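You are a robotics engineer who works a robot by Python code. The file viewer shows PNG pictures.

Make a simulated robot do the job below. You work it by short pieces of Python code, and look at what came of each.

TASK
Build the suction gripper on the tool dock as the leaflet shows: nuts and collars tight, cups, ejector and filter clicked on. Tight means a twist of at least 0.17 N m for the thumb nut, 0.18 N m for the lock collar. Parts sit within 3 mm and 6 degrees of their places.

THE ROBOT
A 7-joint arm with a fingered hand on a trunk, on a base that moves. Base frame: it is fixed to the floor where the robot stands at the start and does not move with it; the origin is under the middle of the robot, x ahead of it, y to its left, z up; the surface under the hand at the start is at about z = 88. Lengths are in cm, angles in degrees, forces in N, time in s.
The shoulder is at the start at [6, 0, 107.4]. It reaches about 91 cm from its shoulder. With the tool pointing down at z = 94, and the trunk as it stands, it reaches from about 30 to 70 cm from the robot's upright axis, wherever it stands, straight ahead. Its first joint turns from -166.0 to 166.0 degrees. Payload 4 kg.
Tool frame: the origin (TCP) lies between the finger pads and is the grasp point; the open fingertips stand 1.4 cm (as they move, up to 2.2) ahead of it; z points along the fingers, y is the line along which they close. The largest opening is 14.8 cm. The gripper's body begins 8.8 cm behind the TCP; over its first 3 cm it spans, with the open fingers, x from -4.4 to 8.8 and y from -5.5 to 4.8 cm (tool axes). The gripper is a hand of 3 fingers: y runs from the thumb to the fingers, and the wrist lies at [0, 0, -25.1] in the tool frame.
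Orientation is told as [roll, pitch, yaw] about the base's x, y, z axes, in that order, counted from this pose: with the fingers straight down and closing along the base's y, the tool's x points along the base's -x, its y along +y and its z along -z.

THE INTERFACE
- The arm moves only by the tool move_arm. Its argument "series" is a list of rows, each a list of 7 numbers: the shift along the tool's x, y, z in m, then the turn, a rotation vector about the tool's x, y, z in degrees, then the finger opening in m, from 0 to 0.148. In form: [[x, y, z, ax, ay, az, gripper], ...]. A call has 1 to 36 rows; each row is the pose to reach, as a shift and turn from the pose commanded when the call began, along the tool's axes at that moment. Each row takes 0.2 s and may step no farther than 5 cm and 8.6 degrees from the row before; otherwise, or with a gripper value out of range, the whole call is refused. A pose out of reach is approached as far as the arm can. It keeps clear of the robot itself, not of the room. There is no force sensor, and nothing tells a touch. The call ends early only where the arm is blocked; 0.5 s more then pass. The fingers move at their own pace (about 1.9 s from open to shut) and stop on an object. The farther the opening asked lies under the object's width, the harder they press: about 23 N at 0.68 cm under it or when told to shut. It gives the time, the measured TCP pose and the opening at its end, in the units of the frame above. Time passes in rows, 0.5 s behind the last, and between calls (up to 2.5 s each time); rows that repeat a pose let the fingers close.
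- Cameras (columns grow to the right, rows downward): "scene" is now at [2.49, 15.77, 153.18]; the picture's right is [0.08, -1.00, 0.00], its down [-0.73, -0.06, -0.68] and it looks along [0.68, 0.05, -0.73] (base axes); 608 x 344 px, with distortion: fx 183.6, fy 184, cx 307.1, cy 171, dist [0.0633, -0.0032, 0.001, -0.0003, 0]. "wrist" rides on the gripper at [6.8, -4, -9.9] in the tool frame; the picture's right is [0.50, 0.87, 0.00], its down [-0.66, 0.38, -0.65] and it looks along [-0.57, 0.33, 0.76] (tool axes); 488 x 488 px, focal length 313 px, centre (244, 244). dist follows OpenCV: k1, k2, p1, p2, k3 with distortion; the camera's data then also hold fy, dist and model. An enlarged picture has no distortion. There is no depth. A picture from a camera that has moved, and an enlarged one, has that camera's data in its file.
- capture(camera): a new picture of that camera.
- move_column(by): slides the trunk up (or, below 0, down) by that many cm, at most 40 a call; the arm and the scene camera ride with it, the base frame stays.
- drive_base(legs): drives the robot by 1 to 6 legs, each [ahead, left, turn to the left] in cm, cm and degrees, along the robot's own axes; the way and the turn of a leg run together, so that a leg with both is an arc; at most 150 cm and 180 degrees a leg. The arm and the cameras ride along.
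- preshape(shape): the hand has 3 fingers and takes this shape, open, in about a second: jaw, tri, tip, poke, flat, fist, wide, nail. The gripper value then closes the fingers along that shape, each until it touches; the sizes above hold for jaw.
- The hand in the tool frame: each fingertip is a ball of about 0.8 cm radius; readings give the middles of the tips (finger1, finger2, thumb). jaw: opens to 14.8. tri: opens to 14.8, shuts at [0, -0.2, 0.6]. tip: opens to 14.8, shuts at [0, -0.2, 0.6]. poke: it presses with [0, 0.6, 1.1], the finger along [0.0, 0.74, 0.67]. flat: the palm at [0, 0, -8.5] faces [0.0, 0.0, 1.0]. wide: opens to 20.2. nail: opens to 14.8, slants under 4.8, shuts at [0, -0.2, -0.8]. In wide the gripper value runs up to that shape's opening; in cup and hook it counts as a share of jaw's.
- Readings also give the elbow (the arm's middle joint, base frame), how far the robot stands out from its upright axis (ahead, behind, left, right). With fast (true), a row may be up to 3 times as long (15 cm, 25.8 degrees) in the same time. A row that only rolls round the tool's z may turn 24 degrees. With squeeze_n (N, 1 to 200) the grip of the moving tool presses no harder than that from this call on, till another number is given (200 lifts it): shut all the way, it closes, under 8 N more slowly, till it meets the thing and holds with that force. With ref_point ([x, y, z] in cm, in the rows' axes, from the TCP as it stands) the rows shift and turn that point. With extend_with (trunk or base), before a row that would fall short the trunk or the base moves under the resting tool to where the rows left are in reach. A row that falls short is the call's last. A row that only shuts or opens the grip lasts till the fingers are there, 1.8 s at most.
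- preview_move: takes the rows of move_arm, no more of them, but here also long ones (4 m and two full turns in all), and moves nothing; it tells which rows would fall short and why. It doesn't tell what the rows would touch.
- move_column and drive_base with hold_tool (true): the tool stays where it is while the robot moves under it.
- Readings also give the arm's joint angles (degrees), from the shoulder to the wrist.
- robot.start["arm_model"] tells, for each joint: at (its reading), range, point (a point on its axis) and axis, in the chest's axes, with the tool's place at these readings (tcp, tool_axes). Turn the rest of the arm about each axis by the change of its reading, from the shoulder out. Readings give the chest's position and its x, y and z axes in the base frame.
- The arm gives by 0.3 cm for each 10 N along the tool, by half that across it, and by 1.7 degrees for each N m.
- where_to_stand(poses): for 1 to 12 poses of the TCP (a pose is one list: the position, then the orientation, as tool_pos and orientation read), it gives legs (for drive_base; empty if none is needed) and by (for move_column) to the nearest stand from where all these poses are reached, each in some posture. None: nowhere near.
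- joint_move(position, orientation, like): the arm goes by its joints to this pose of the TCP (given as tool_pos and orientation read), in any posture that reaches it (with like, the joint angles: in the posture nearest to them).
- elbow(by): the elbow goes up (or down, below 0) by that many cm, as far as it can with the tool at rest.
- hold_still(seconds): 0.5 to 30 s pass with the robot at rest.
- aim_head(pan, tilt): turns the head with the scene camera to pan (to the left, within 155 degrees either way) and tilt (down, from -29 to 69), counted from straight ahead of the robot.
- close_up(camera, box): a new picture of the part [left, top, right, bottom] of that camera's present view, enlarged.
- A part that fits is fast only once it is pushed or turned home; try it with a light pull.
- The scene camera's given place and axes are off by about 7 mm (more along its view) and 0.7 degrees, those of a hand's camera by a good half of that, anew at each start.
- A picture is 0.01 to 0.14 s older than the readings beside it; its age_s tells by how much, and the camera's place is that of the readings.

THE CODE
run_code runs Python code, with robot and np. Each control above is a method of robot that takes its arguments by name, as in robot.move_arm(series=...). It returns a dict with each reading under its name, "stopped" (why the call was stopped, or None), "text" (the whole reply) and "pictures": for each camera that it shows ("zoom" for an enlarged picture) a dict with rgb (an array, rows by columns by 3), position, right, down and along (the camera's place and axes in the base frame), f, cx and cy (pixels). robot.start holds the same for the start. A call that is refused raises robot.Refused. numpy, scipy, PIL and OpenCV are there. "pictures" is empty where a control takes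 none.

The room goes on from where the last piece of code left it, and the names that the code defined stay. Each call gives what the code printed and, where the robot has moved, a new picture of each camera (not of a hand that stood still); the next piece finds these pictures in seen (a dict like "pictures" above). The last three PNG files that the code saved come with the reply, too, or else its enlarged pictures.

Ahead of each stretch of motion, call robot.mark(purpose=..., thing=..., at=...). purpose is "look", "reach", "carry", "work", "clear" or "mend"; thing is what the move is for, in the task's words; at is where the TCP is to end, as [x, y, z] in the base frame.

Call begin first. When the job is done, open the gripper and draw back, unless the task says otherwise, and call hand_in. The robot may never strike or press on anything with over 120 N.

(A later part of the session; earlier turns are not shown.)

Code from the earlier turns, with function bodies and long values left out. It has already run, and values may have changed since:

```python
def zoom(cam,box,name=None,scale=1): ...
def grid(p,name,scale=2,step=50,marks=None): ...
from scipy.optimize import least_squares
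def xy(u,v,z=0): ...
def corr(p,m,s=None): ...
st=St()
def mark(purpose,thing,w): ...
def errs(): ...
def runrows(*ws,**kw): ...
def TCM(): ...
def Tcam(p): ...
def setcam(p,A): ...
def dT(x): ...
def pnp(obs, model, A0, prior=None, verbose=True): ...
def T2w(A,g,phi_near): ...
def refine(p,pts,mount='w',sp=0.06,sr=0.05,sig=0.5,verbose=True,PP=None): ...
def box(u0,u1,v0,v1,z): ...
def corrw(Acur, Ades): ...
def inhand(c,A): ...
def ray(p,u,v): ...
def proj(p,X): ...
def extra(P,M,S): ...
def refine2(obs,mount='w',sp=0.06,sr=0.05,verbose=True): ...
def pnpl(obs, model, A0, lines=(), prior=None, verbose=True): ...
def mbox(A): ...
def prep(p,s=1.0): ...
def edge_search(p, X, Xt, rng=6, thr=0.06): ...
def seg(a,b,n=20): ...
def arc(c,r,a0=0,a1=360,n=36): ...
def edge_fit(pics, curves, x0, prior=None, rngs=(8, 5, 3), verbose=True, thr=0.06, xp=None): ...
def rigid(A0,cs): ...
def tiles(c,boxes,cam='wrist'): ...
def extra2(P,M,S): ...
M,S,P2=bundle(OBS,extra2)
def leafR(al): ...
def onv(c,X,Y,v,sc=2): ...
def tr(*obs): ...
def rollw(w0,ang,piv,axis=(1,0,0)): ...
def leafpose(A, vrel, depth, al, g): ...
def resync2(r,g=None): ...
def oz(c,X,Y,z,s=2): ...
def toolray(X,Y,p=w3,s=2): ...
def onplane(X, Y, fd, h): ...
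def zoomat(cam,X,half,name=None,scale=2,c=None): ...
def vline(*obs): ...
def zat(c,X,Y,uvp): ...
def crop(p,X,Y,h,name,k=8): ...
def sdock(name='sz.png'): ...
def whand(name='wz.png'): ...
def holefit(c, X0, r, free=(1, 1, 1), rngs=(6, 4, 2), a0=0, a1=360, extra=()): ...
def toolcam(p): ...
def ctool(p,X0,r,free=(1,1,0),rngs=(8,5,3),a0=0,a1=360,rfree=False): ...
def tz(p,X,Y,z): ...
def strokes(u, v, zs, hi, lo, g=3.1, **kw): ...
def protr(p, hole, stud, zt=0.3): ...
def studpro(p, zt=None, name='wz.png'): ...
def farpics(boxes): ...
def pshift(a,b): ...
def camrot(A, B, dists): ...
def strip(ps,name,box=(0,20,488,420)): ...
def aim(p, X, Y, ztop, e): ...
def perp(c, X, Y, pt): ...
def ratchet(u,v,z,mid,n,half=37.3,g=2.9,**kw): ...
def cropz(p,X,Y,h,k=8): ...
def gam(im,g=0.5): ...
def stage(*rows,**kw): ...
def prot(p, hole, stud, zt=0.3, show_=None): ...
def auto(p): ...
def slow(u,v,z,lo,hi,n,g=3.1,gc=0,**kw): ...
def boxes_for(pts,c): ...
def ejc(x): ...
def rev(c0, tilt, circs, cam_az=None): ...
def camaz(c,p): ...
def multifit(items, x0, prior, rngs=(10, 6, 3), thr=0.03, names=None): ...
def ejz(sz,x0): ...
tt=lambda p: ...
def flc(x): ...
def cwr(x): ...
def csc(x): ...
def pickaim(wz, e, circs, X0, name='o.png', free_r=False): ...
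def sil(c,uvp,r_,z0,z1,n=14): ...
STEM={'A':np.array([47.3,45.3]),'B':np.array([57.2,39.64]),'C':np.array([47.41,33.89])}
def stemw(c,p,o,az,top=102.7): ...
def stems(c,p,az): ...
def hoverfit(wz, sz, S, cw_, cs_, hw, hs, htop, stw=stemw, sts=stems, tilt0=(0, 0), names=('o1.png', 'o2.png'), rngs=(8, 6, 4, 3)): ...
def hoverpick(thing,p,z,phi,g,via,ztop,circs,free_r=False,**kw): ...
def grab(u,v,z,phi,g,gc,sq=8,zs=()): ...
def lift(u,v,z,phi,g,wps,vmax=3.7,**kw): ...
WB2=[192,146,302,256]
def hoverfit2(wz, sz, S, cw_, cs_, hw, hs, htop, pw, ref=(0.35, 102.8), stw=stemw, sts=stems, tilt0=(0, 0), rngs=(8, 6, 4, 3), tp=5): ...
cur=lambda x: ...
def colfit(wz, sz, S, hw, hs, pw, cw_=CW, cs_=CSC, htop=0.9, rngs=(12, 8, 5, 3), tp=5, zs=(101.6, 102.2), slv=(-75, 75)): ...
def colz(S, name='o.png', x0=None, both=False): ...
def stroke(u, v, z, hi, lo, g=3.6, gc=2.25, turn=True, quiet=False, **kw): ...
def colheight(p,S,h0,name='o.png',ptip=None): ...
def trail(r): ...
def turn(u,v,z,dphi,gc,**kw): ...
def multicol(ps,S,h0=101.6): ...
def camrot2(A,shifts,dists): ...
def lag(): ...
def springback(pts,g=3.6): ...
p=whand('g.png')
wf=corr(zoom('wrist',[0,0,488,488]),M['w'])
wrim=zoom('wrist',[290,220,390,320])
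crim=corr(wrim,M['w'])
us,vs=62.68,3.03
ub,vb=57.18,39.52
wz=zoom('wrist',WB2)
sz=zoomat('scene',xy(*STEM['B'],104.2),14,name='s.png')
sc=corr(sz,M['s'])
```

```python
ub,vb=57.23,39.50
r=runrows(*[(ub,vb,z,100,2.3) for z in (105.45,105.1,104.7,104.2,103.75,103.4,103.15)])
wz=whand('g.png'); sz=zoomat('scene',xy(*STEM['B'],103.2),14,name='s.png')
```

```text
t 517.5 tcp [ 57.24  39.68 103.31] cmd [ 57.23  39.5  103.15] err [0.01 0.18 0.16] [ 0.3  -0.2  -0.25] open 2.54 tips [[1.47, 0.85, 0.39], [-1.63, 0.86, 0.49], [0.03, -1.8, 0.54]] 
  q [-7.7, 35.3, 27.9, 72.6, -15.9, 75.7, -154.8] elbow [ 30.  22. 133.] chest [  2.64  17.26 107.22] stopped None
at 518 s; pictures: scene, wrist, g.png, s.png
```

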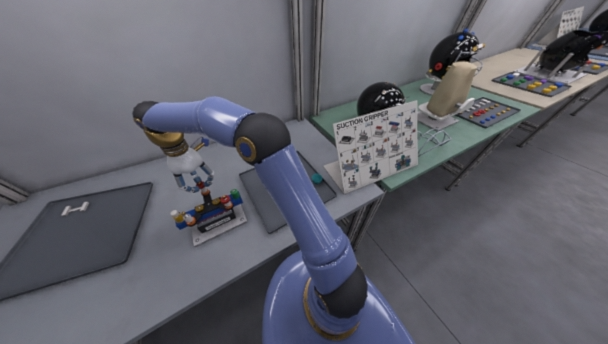

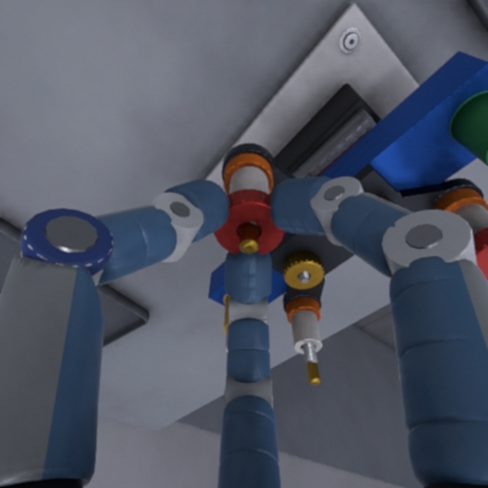

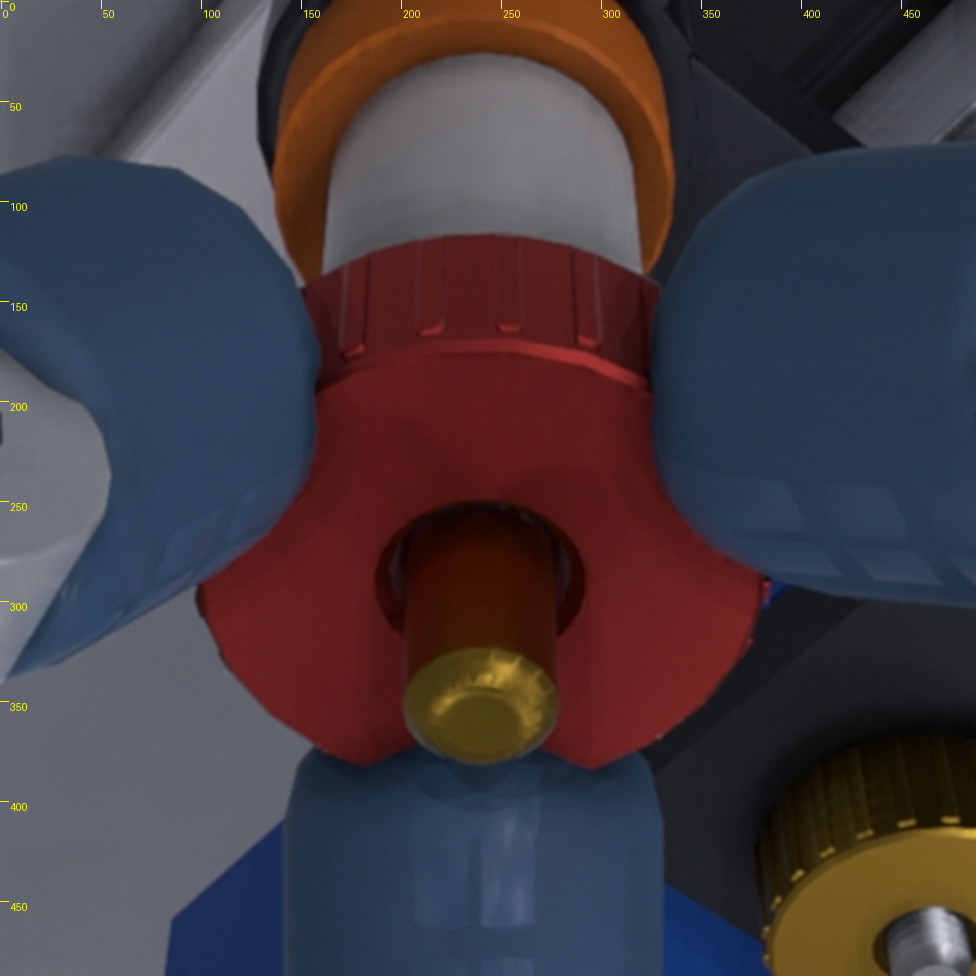

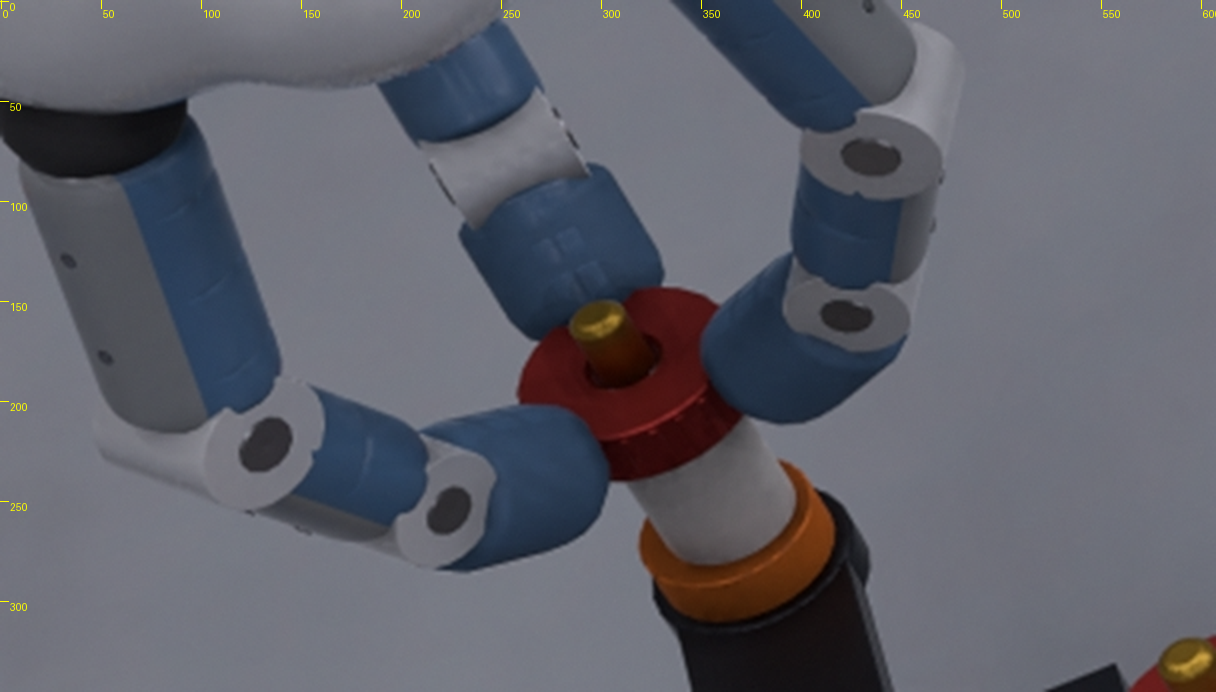

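```python
sdock('s.png')
```

```text
at 518 s; pictures: s.png
```

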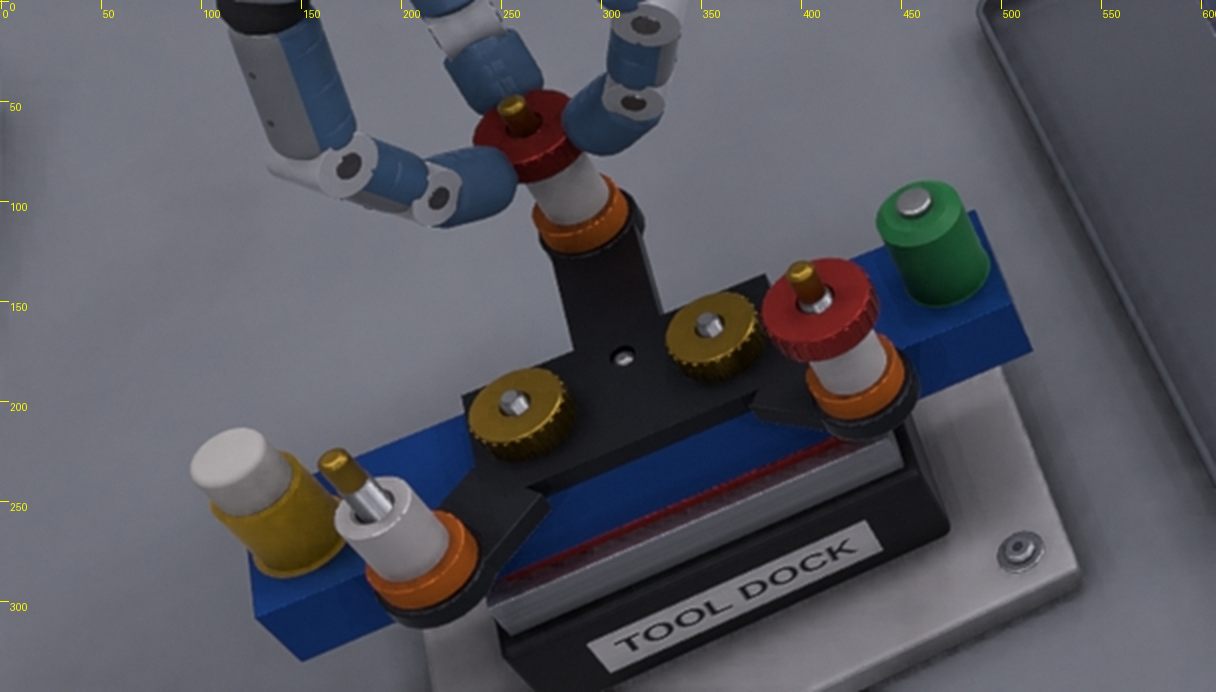

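```python
mark('work','lock collar',(ub,vb,103.0))
seq=[]
turn(ub,vb,103.15,309,2.3)
for z in (103.0,102.92):
    r=stroke(57.23,39.53,z,100,-209,quiet=True); seq.append((whand(None),r,st.w.copy())); print(trail(r).round(1),r['joint angles']); lag()
    if r['stopped']: break
strip([s[0] for s in seq],'seq.png')
```

```text
phi -209.0 err [0.1  0.1  0.02] yaw 0.05 open 2.5 tips [[1.52, 0.86, 0.48], [-1.63, 0.86, 0.49], [0.03, -1.8, 0.54]] q [-44.9, 36.8, -33.6, 72.3, 20.1, 76.8, 131.0]
    trail [ 0.5 -2.2 -1. ] mean -0.9
[1.8 2.6 0.9] [-45.5, 37.1, -34.4, 72.7, 20.6, 76.6, 130.8]
    lag [-0.05 -0.09 -0.12] mean -0.09
[-1.1 -0.6  0. ] [-44.9, 36.9, -33.6, 72.9, 20.3, 76.1, 131.1]
    lag [-0.25 -0.27 -0.37] mean -0.30
at 537 s; pictures: scene, wrist, seq.png
```

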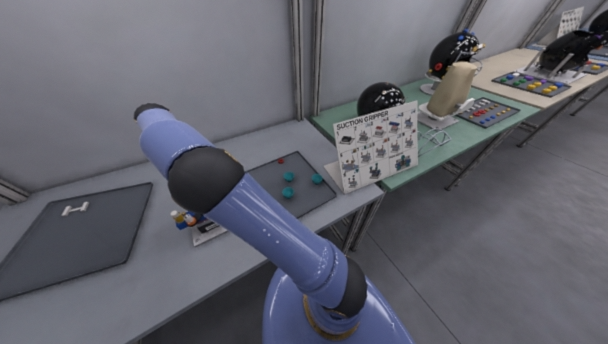

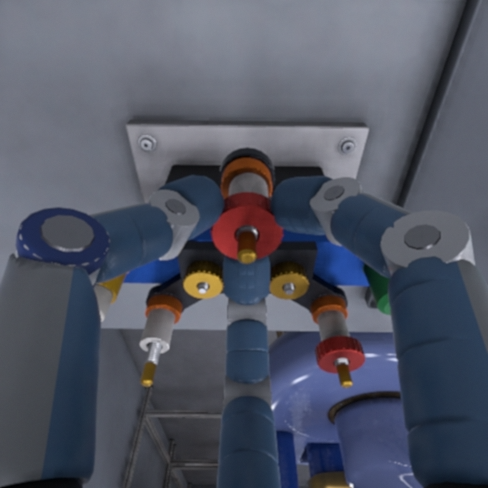

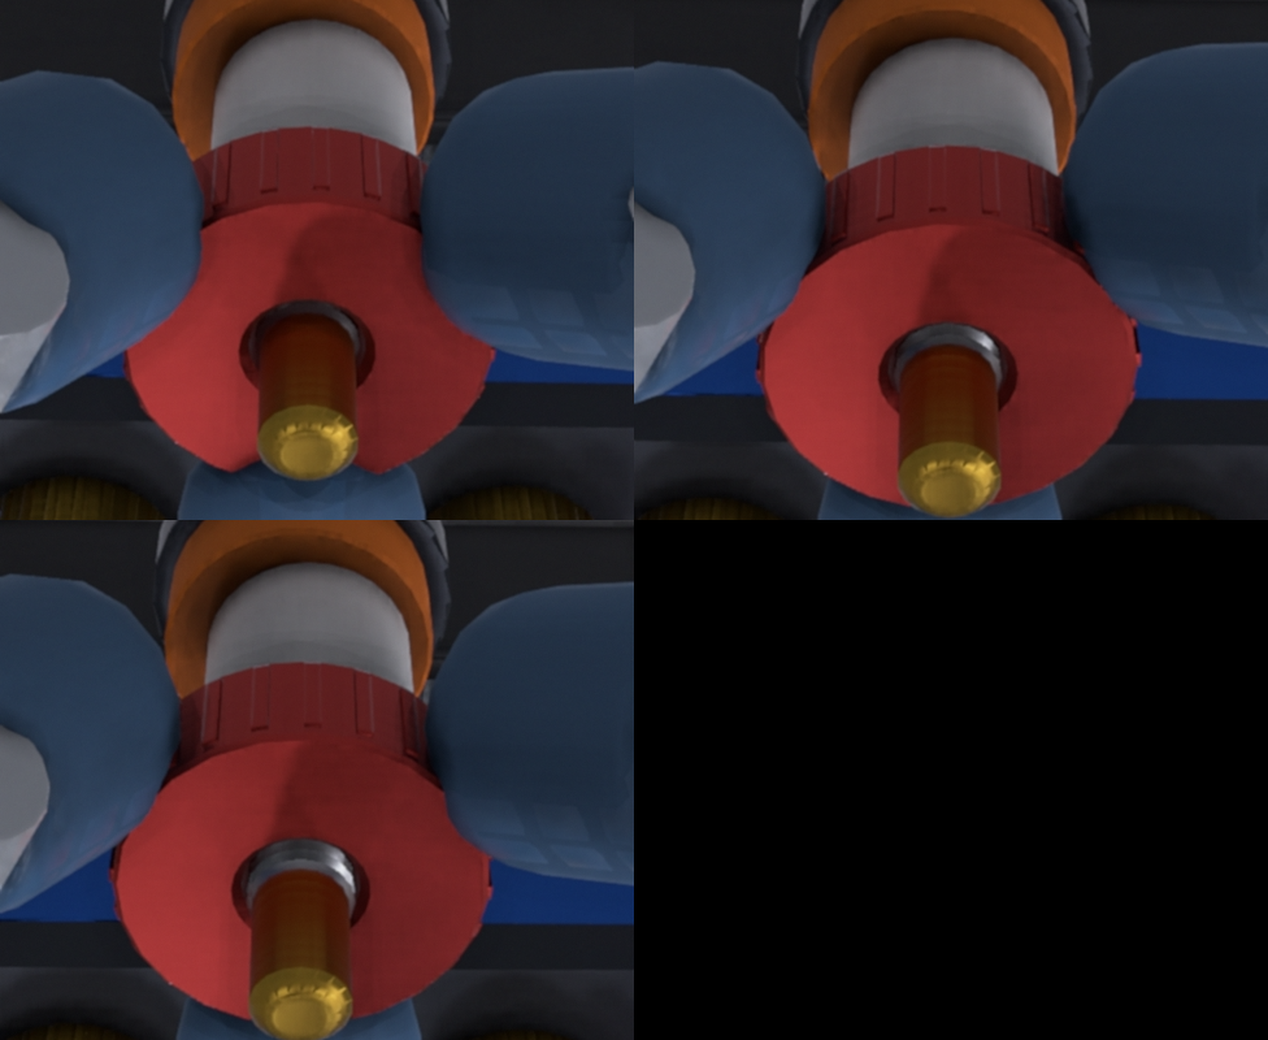

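```python
def colh(p,S,h0,name=None):
    cw=corr(p,M['w']); aw=camaz(cw,S)
    # a first place from the brass tip's colour
    im=p['rgb'].astype(float); m=(im[...,0]>70)&(im[...,1]>0.62*im[...,0])&(im[...,2]<0.45*im[...,1]); m[:, :170]=0; m[:,310:]=0; m[:280]=0
    from scipy import ndimage as ndi
    lab,n=ndi.label(ndi.binary_opening(m,iterations=2)); k=np.argmax(np.bincount(lab.ravel())[1:])+1; yy,xx=np.nonzero(lab==k)
    pt=np.array([(xx.min()+xx.max())/2,yy.max()]); a=np.radians(aw)
    P0=np.array([S[0]-.27*np.cos(a),S[1]-.27*np.sin(a),103.9])
    o=least_squares(lambda o:np.r_[np.ravel(proj(cw,xy(*(P0+o))))-pt,(o-[-.15,0,.25])/.1],np.zeros(3)).x
    def cur(x):
        s=np.array([S[0],S[1],0])+x[:3]
        return (rev(s+[0,0,103.8],(0,0),[(0.35,0,-70,70)],aw)+sil(cw,s[:2],0.35,102.95+s[2],103.7+s[2],8)+rev(s+[0,0,103.9],(0,0),[(0.27,0,130,230)],aw)
                +rev(s+[0,0,x[3]],(0,0),[(1.4,0,-30,30),(0.5,0.9,-110,110),(1.38,0.9,100,135),(1.38,0.9,225,260)],aw))
    x=multifit([(cw,cur)],np.r_[o,h0],[.2,.2,.2,.3],rngs=(12,8,5,3),names=[name]); print('   foot %.3f'%x[3],x[:3].round(2)); return x[3]
for s,h in zip(seq,(101.9,101.8,101.65)): colh(s[0],(57.35,39.6),h,'o.png')
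colh(p,STEM['C'],101.6,'o2.png')
```

```text
fit n 94 inliers 72
   foot 101.888 [-0.19 -0.07  0.29]
  fit n 95 inliers 65
   foot 101.782 [-0.29  0.11  0.23]
  fit n 96 inliers 72
   foot 101.675 [-0.17  0.04  0.33]
  fit n 95 inliers 70
   foot 101.603 [0.01 0.06 0.23]
at 537 s; pictures: o.png, o2.png
```

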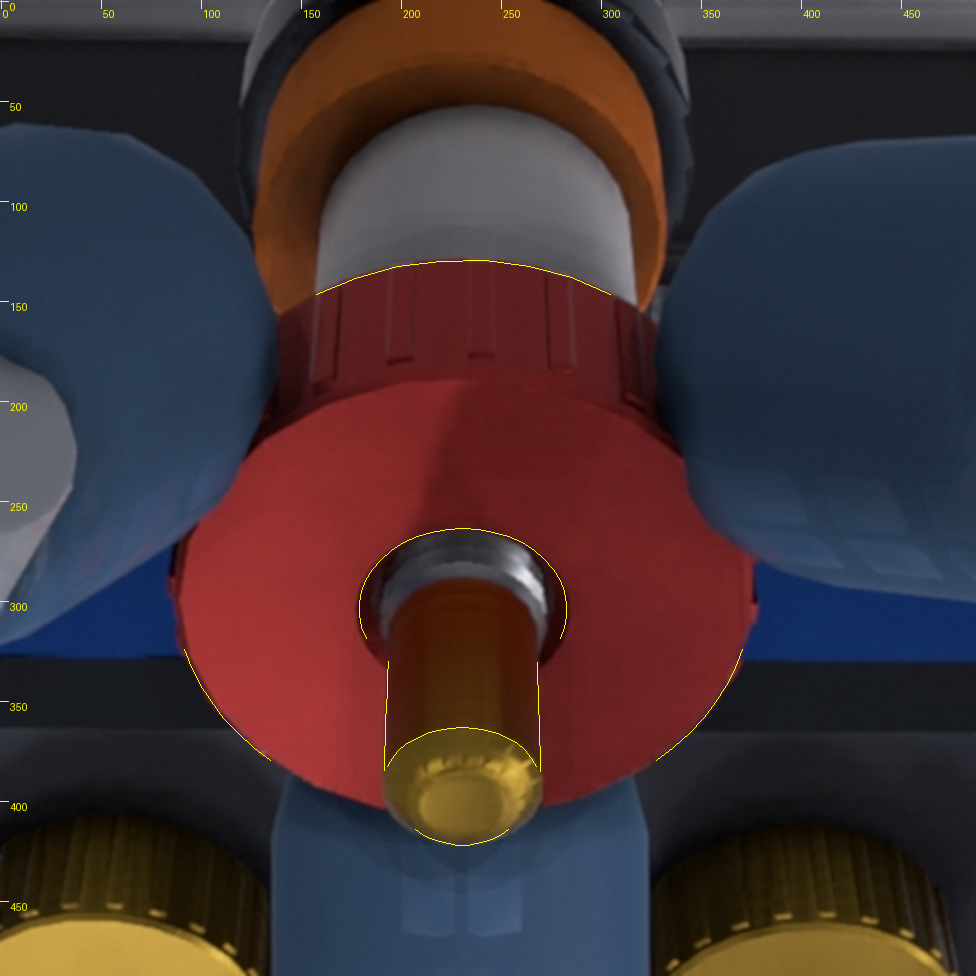

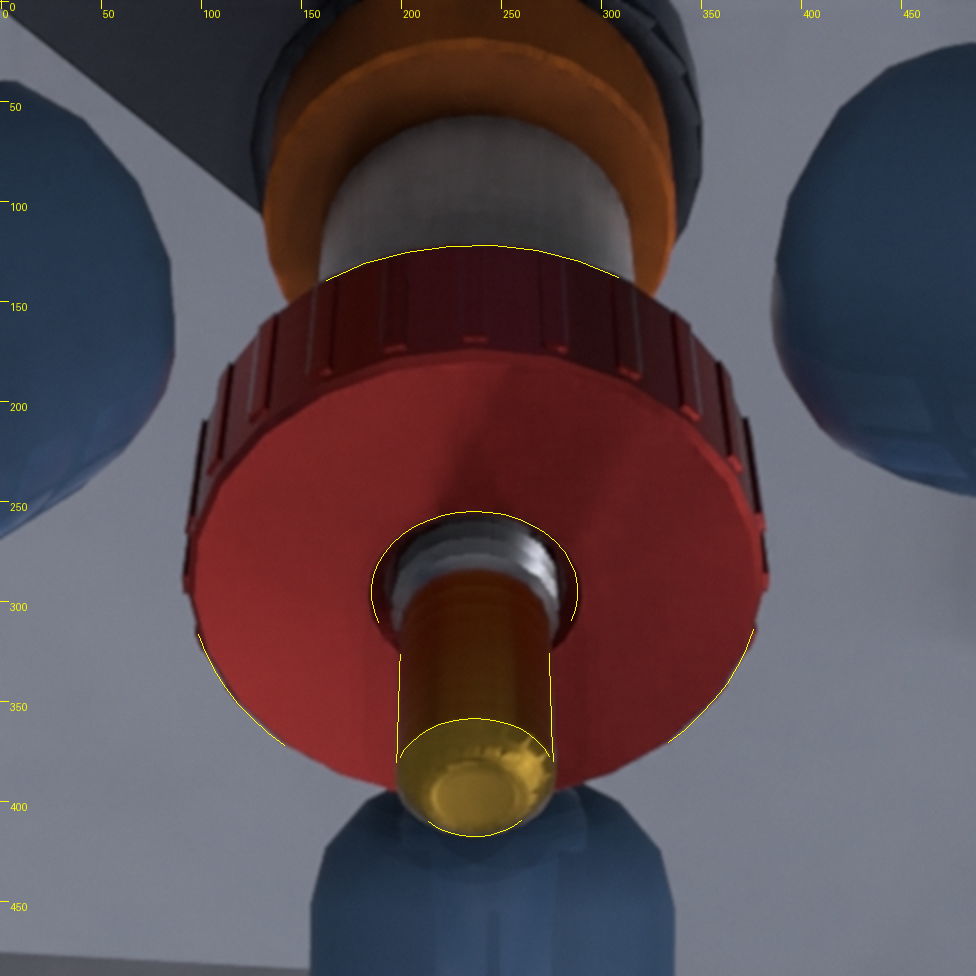

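```python
seq=[]
ub,vb=57.23,39.53
r=stroke(ub,vb,102.92,25,-150,quiet=True); seq.append((whand(None),r,st.w.copy())); print(trail(r).round(1)); lag(); colh(seq[-1][0],(57.35,39.6),101.62)
for i in range(3):
    t=turn(ub,vb,102.92,14,2.25); l=lag()
    if t>3.5 or l>0.2: break
strip([s[0] for s in seq],'seq.png')
```

```text
[ 0.7 -0.6  0.6]
    lag [ 0.05 -0.1  -0.1 ] mean -0.05
  fit n 96 inliers 75
   foot 101.612 [-0.13  0.02  0.18]
phi -164.0 err [ 0.01  0.15 -0.12] yaw -0.25 open 2.89 tips [[1.55, 1.09, 0.43], [-1.74, 0.98, 0.53], [-0.02, -2.04, 0.52]] q [-39.5, 35.0, -23.9, 72.8, 14.1, 75.2, 89.9]
    trail [-5.1 -0.6  0.6] mean -1.7
    lag [-0.25 -0.25 -0.13] mean -0.21
phi -178.0 err [-0.09  0.12 -0.18] yaw 0.25 open 2.83 tips [[1.65, 0.98, 0.52], [-1.61, 1.05, 0.48], [-0.02, -2.04, 0.52]] q [-41.1, 35.3, -26.6, 73.0, 15.7, 75.4, 102.5]
    trail [-0.7  3.1  0.6] mean 1.0
    lag [0.25 0.27 0.2 ] mean 0.24
at 545 s; pictures: scene, wrist, seq.png
```

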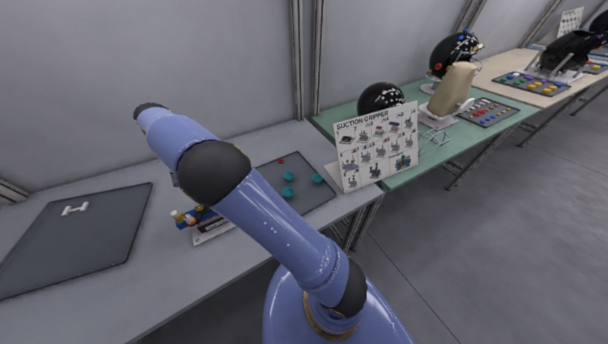

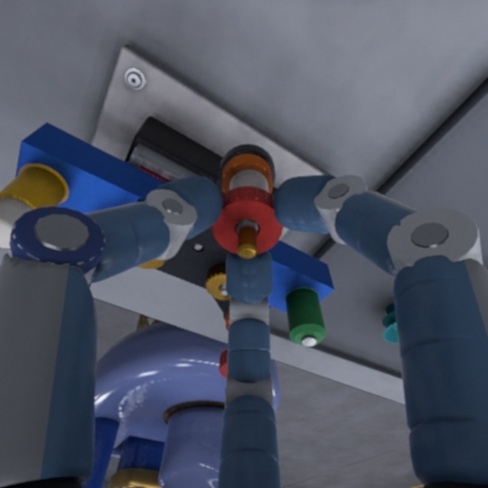

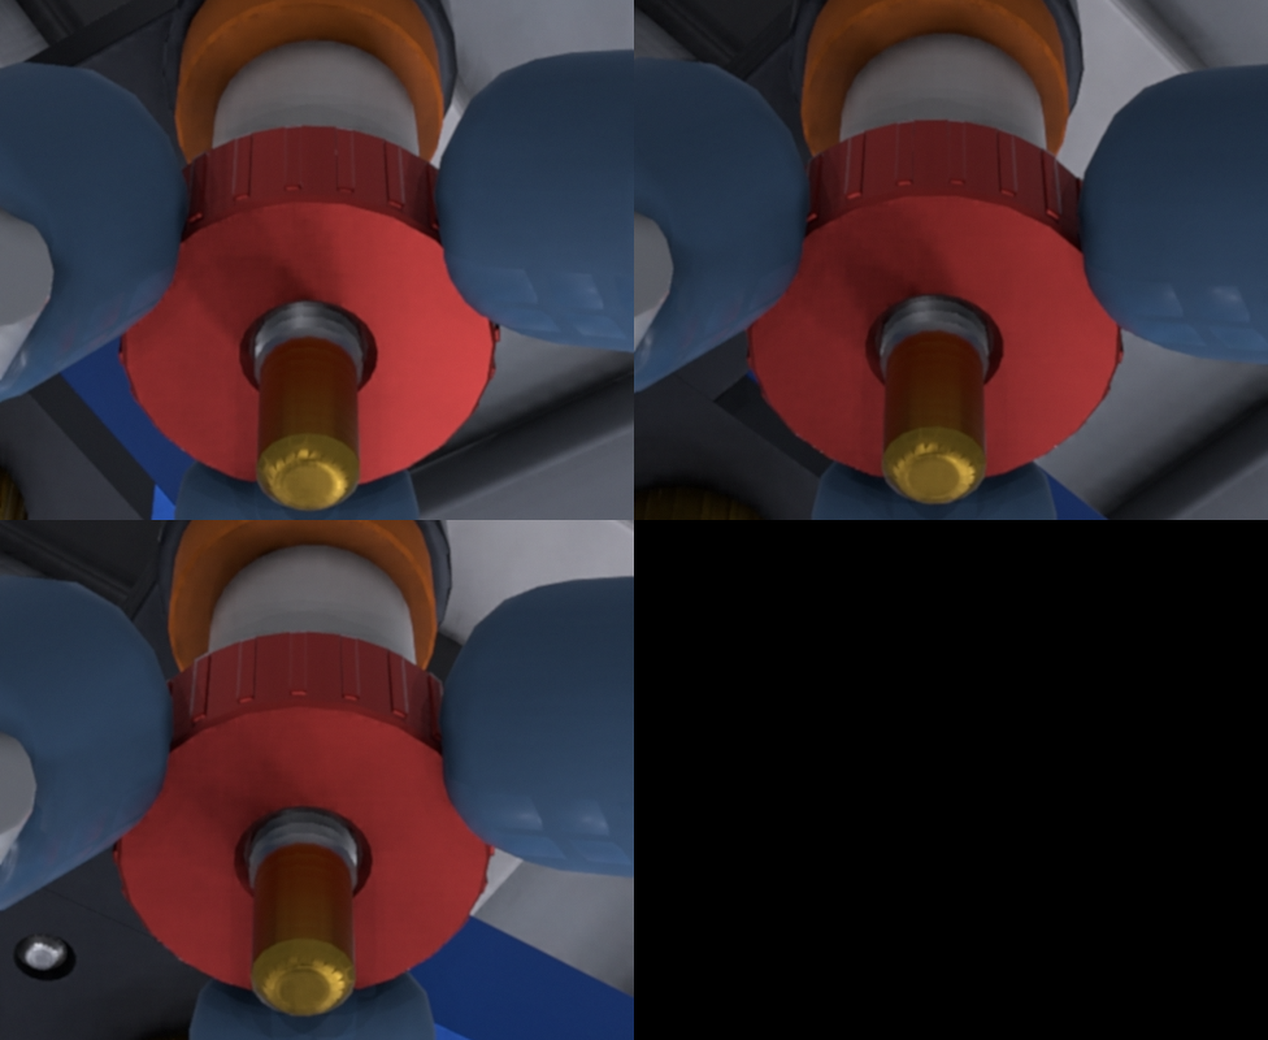

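```python
seq=seq[-1:]
stage((ub,vb,102.92,st.w[3],0),squeeze_n=32); print(trail(st.r).round(1)); lag()
for i in range(4):
    turn(ub,vb,102.92,8,0)
    if lag()>0.72: break
strip([s[0] for s in seq],'seq.png')
```

```text
phi -178.0 err [-0.11  0.12 -0.21] yaw 0.25 open 2.7 tips [[1.41, 1.02, 0.47], [-1.55, 0.8, 0.49], [-0.03, -1.96, 0.51]] q [-41.1, 35.3, -26.5, 73.1, 15.7, 75.3, 102.4]
[-5.9 -2.7  0.9]
    lag [0.25 0.29 0.35] mean 0.30
phi -186.0 err [-0.12  0.15 -0.21] yaw 0.15 open 2.7 tips [[1.61, 0.97, 0.43], [-1.55, 0.8, 0.49], [-0.03, -1.96, 0.51]] q [-41.9, 35.7, -28.1, 72.9, 16.7, 75.6, 109.9]
    trail [-1.1 -2.7  0.9] mean -1.0
    lag [0.15 0.2  0.15] mean 0.17
phi -194.0 err [-0.14  0.14 -0.22] yaw 0.15 open 2.7 tips [[1.67, 0.88, 0.37], [-1.55, 0.8, 0.49], [-0.03, -1.96, 0.51]] q [-43.0, 35.8, -29.7, 73.1, 17.5, 75.6, 117.4]
    trail [ 2.2 -2.7  0.9] mean 0.1
    lag [0.15 0.16 0.2 ] mean 0.17
phi -202.0 err [-0.13  0.07 -0.13] yaw 0.15 open 2.7 tips [[1.67, 0.88, 0.37], [-1.41, 0.86, 0.36], [-0.03, -1.96, 0.51]] q [-45.1, 36.6, -33.6, 73.2, 20.2, 76.2, 123.7]
    trail [2.2 1.4 0.9] mean 1.5
    lag [0.15 0.23 0.15] mean 0.18
phi -210.0 err [-0.11  0.1  -0.16] yaw 0.25 open 2.7 tips [[1.67, 0.88, 0.37], [-1.36, 0.76, 0.48], [-0.03, -1.96, 0.51]] q [-46.1, 37.0, -35.2, 73.2, 21.0, 76.2, 131.1]
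    trail [ 2.2 -0.8  0.9] mean 0.8
    lag [0.25 0.24 0.29] mean 0.26
at 548 s; pictures: scene, wrist, seq.png
```

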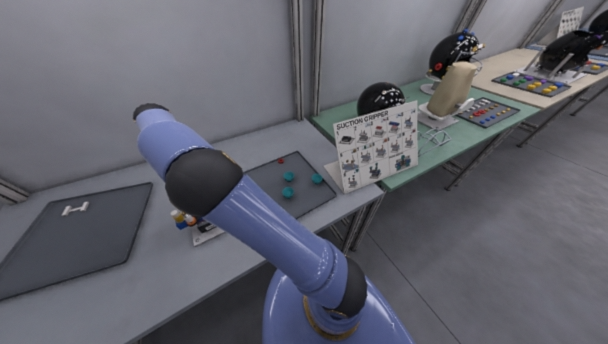

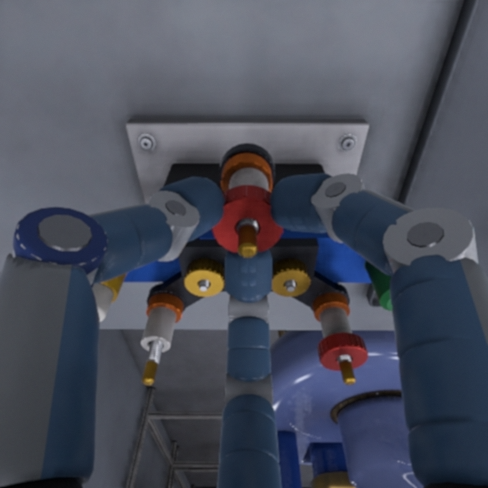

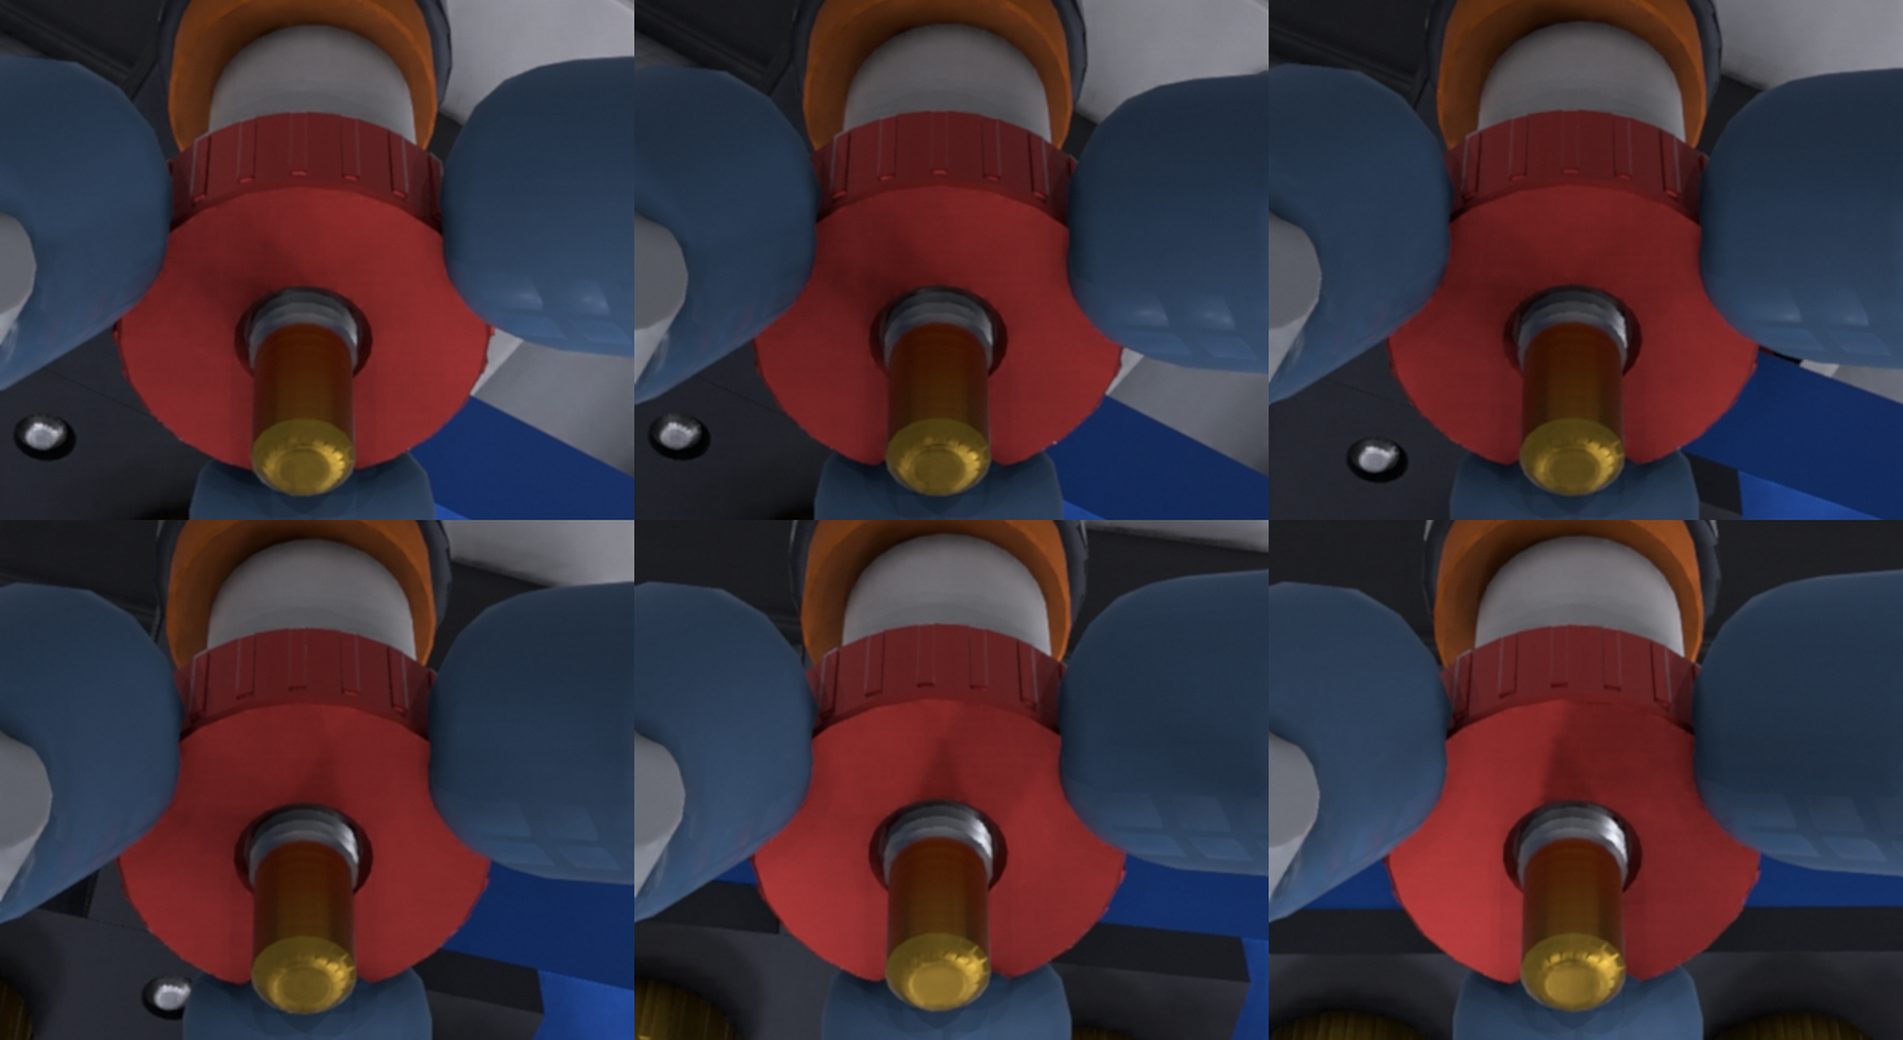

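```python
seq=seq[-1:]
for i in range(4):
    turn(ub,vb,102.92,8.5,0)
    if lag()>0.72: break
strip([s[0] for s in seq],'seq.png')
```

```text
phi -218.5 err [ 0.    0.15 -0.14] yaw 0.25 open 2.7 tips [[1.78, 0.75, 0.39], [-1.39, 0.9, 0.35], [-0.03, -1.96, 0.51]] q [-46.8, 37.7, -36.7, 72.8, 22.2, 76.8, 138.8]
    trail [7.2 2.9 0.9] mean 3.7
    lag [0.25 0.43 0.44] mean 0.37
phi -227.0 err [-0.06  0.13 -0.18] yaw 0.15 open 2.68 tips [[1.69, 0.62, 0.45], [-1.46, 1.06, 0.46], [-0.03, -1.96, 0.51]] q [-48.0, 37.9, -38.6, 73.2, 23.1, 76.6, 147.0]
    trail [9.9 6.  0.9] mean 5.6
    lag [0.15 0.06 0.07] mean 0.09
phi -235.5 err [-0.01  0.13 -0.16] yaw 0.15 open 2.68 tips [[1.75, 0.54, 0.42], [-1.39, 1.23, 0.49], [0.06, -1.95, 0.38]] q [-48.6, 38.6, -40.1, 72.6, 24.3, 77.5, 154.7]
    trail [12.9 11.5 -1.8] mean 7.5
    lag [0.15 0.13 0.26] mean 0.18
phi -244.0 err [-0.04  0.14 -0.17] yaw 0.25 open 2.71 tips [[1.55, 0.61, 0.38], [-1.49, 1.09, 0.5], [0.06, -1.95, 0.38]] q [-49.5, 38.8, -41.7, 72.9, 25.4, 77.5, 162.3]
    trail [ 8.5  6.2 -1.8] mean 4.3
    lag [0.25 0.34 0.45] mean 0.35
at 550 s; pictures: scene, wrist, seq.png
```

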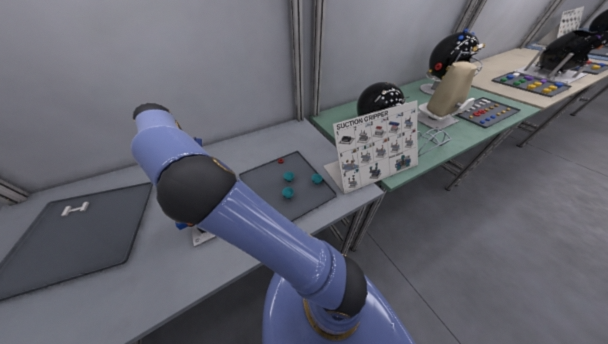

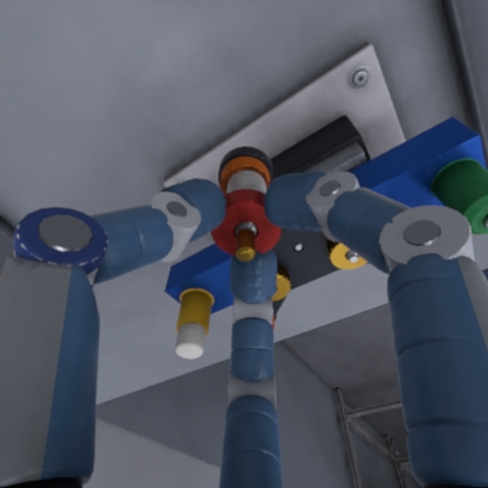

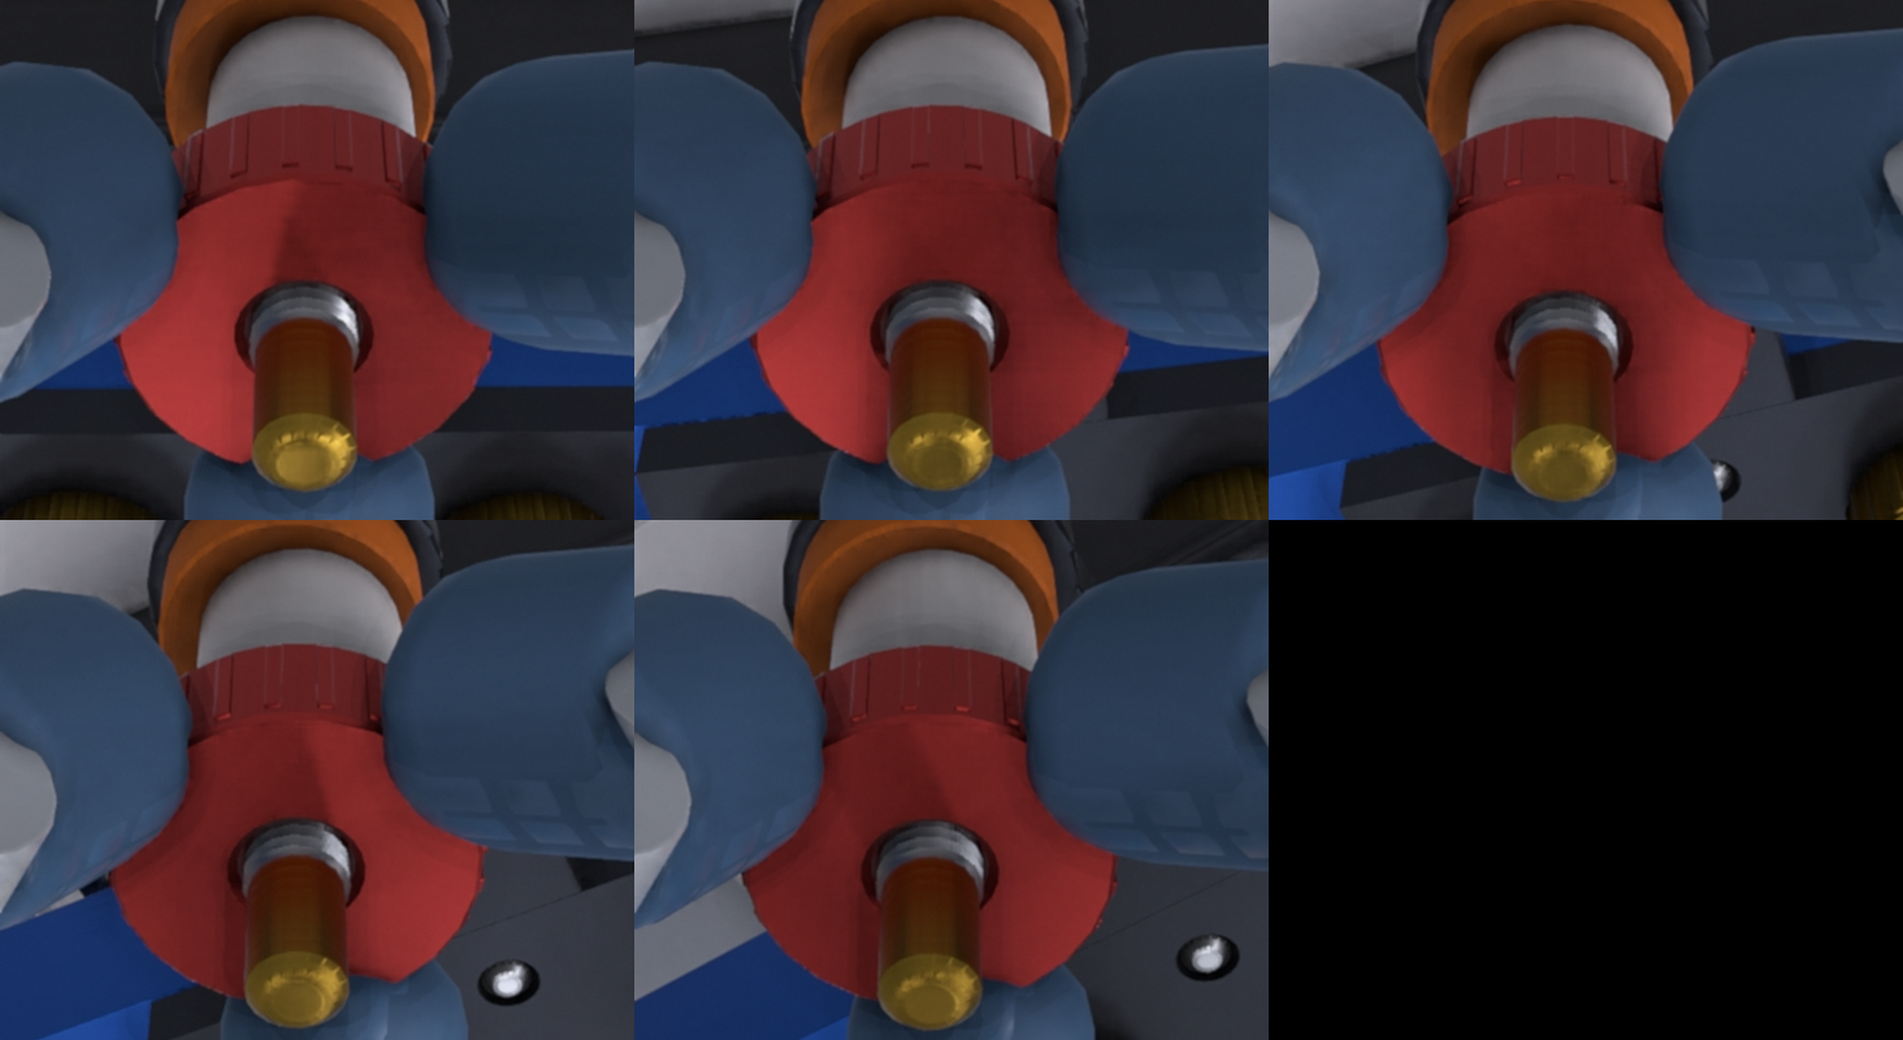

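```python
springback([(360,77,89.5),(175,350,101),(335,430,10),(445,140,97.5),(320,115,92),(445,45,89.3)])
p=whand('g.png'); colh(p,(57.35,39.6),101.6)
```

```text
lag [0.25 0.34 0.45] mean 0.35
    lag [ 0.05 -0.05 -0.  ] mean -0.00
    [([10.899999618530273, 0.20000000298023224], 1.0), ([18.700000762939453, 3.5999999046325684], 1.0), ([17.100000381469727, -0.10000000149011612], 0.99), ([15.5, -2.299999952316284], 1.0), ([11.300000190734863, 1.7000000476837158], 1.0), ([12.699999809265137, 0.800000011920929], 1.0)]
   hand moved (tool axes) [-0.012 -0.131 -0.011  0.096 -0.025  0.388] +- [0.002 0.003 0.003 0.01  0.009 0.007] res [ 0.2  0.8  0.3 -0.5 -0.7  0.9 -0.3  1.6  0.7  0.9 -0.7 -3.3]
dq [ 0.   0.2 -0.1 -0.1  0.1  0.   0.4] by readings 0.35 deg
shift (u,v,z) [0.112 0.069 0.011] clockwise spring-back 0.39 deg, from the swing -0.02 -> twist about 0.24 N m
  fit n 96 inliers 72
   foot 101.592 [-0.13  0.16  0.18]
at 552 s; pictures: scene, wrist, far.png, g.png
```

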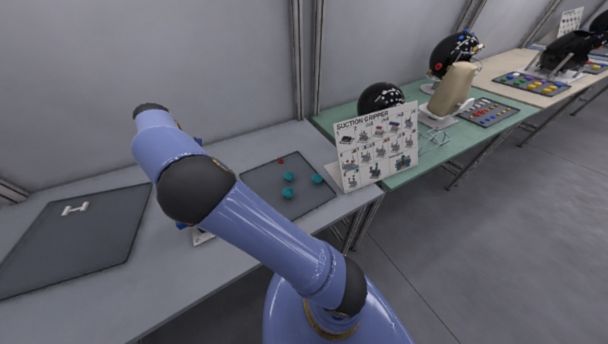

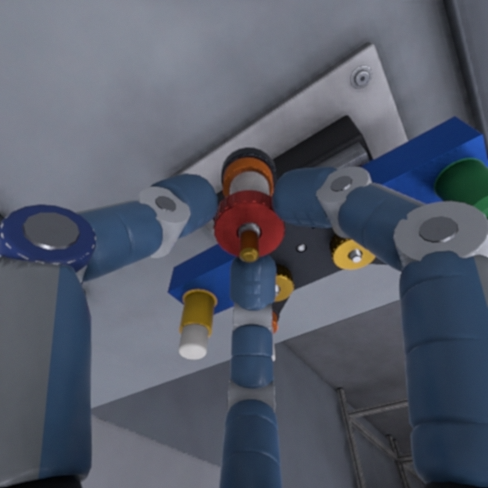

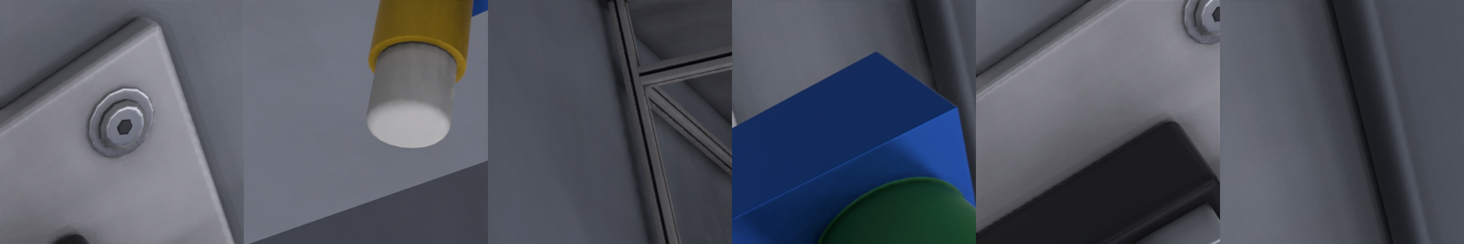

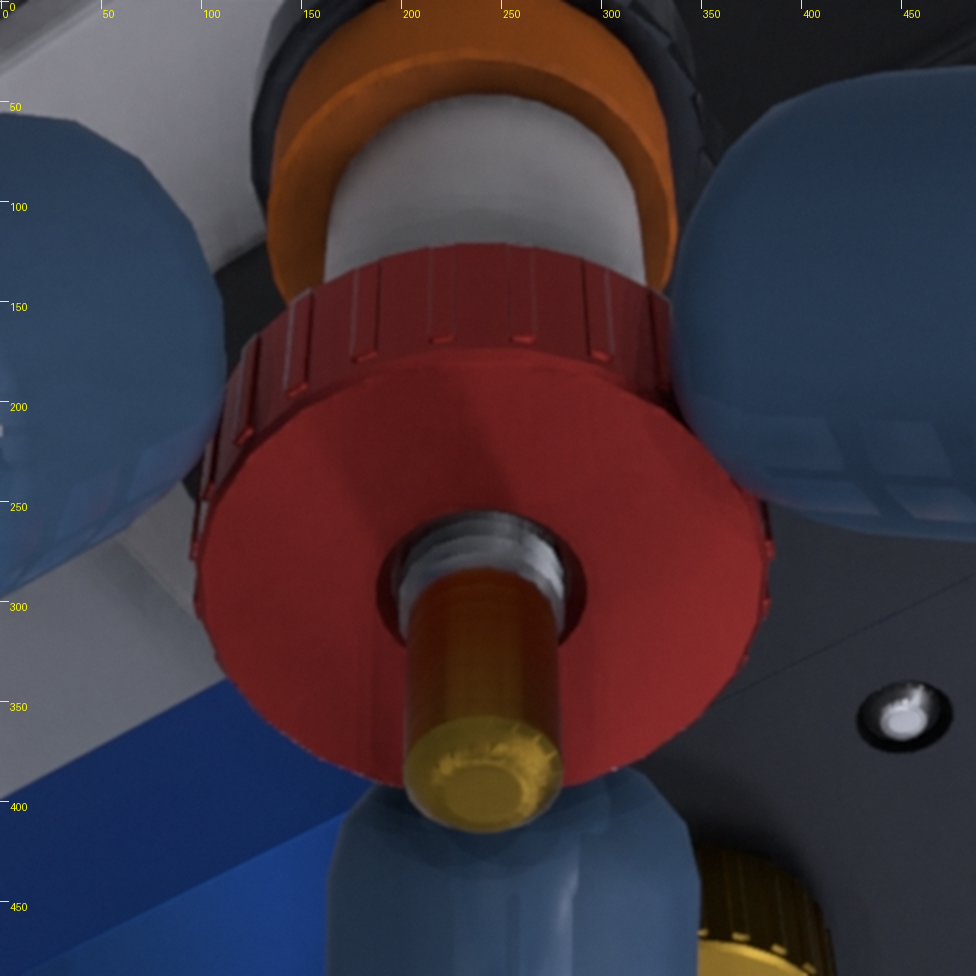

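```python
print(st.r['opening'],st.r['fingertips'])
seq=[]
runrows((ub,vb,102.92,-244,3.6),(ub+.03,vb,102.9,-236,3.6),(ub+.03,vb,102.9,-213,3.6),(ub+.03,vb,102.9,-190,3.6),quiet=True); seq.append((whand(None),st.r,st.w.copy())); lag(); print(st.r['opening'],st.r['fingertips'])
ub=ub+.03
stage((ub,vb,102.9,-190,0),squeeze_n=34); print(trail(st.r).round(1)); lag()
for i in range(4):
    turn(ub,vb,102.9,8,0)
    if lag()>0.65: break
strip([s[0] for s in seq],'seq.png')
```

```text
3.53 [[2.07, 0.76, 0.36], [-1.77, 1.32, 0.5], [0.03, -2.33, 0.36]]
    lag [0.15 0.07 0.23] mean 0.15
3.67 [[2.2, 1.26, 0.48], [-2.19, 1.29, 0.62], [-0.01, -2.46, 0.57]]
phi -190.0 err [ 0.06  0.15 -0.15] yaw -0.15 open 2.4 tips [[1.45, 0.81, 0.62], [-1.74, 1.0, 0.57], [-0.02, -2.09, 0.53]] q [-43.1, 36.0, -30.1, 73.1, 17.9, 75.3, 113.4]
[ 0.8 -0.1  0.5]
    lag [-0.15 -0.15 -0.14] mean -0.15
phi -198.0 err [-0.06  0.08 -0.15] yaw -0.05 open 2.43 tips [[1.46, 0.73, 0.53], [-1.46, 1.13, 0.6], [0.04, -1.94, 0.53]] q [-44.0, 36.3, -31.7, 73.2, 18.9, 75.5, 120.8]
    trail [ 3.4  7.7 -1.2] mean 3.3
    lag [-0.05 -0.16 -0.21] mean -0.14
phi -206.0 err [-0.04  0.07 -0.18] yaw 0.25 open 2.46 tips [[1.6, 0.51, 0.45], [-1.47, 1.2, 0.56], [0.04, -1.94, 0.53]] q [-44.8, 36.7, -33.1, 73.1, 19.9, 75.7, 127.8]
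    trail [12.3  9.2 -1.2] mean 6.8
    lag [0.25 0.18 0.26] mean 0.23
phi -214.0 err [-0.03  0.04 -0.2 ] yaw 0.65 open 2.47 tips [[1.6, 0.51, 0.45], [-1.32, 1.31, 0.5], [0.04, -1.94, 0.53]] q [-45.6, 37.1, -34.6, 73.0, 20.9, 76.0, 134.8]
    trail [12.3 14.8 -1.2] mean 8.6
    lag [0.65 0.62 0.64] mean 0.64
phi -222.0 err [ 0.04 -0.01 -0.24] yaw 0.55 open 2.48 tips [[1.6, 0.51, 0.45], [-1.46, 1.29, 0.51], [-0.04, -1.87, 0.36]] q [-46.3, 37.5, -36.1, 73.0, 21.9, 76.3, 142.0]
    trail [12.3 11.5  1.2] mean 8.3
    lag [0.55 0.69 0.71] mean 0.65
at 557 s; pictures: scene, wrist, seq.png
```

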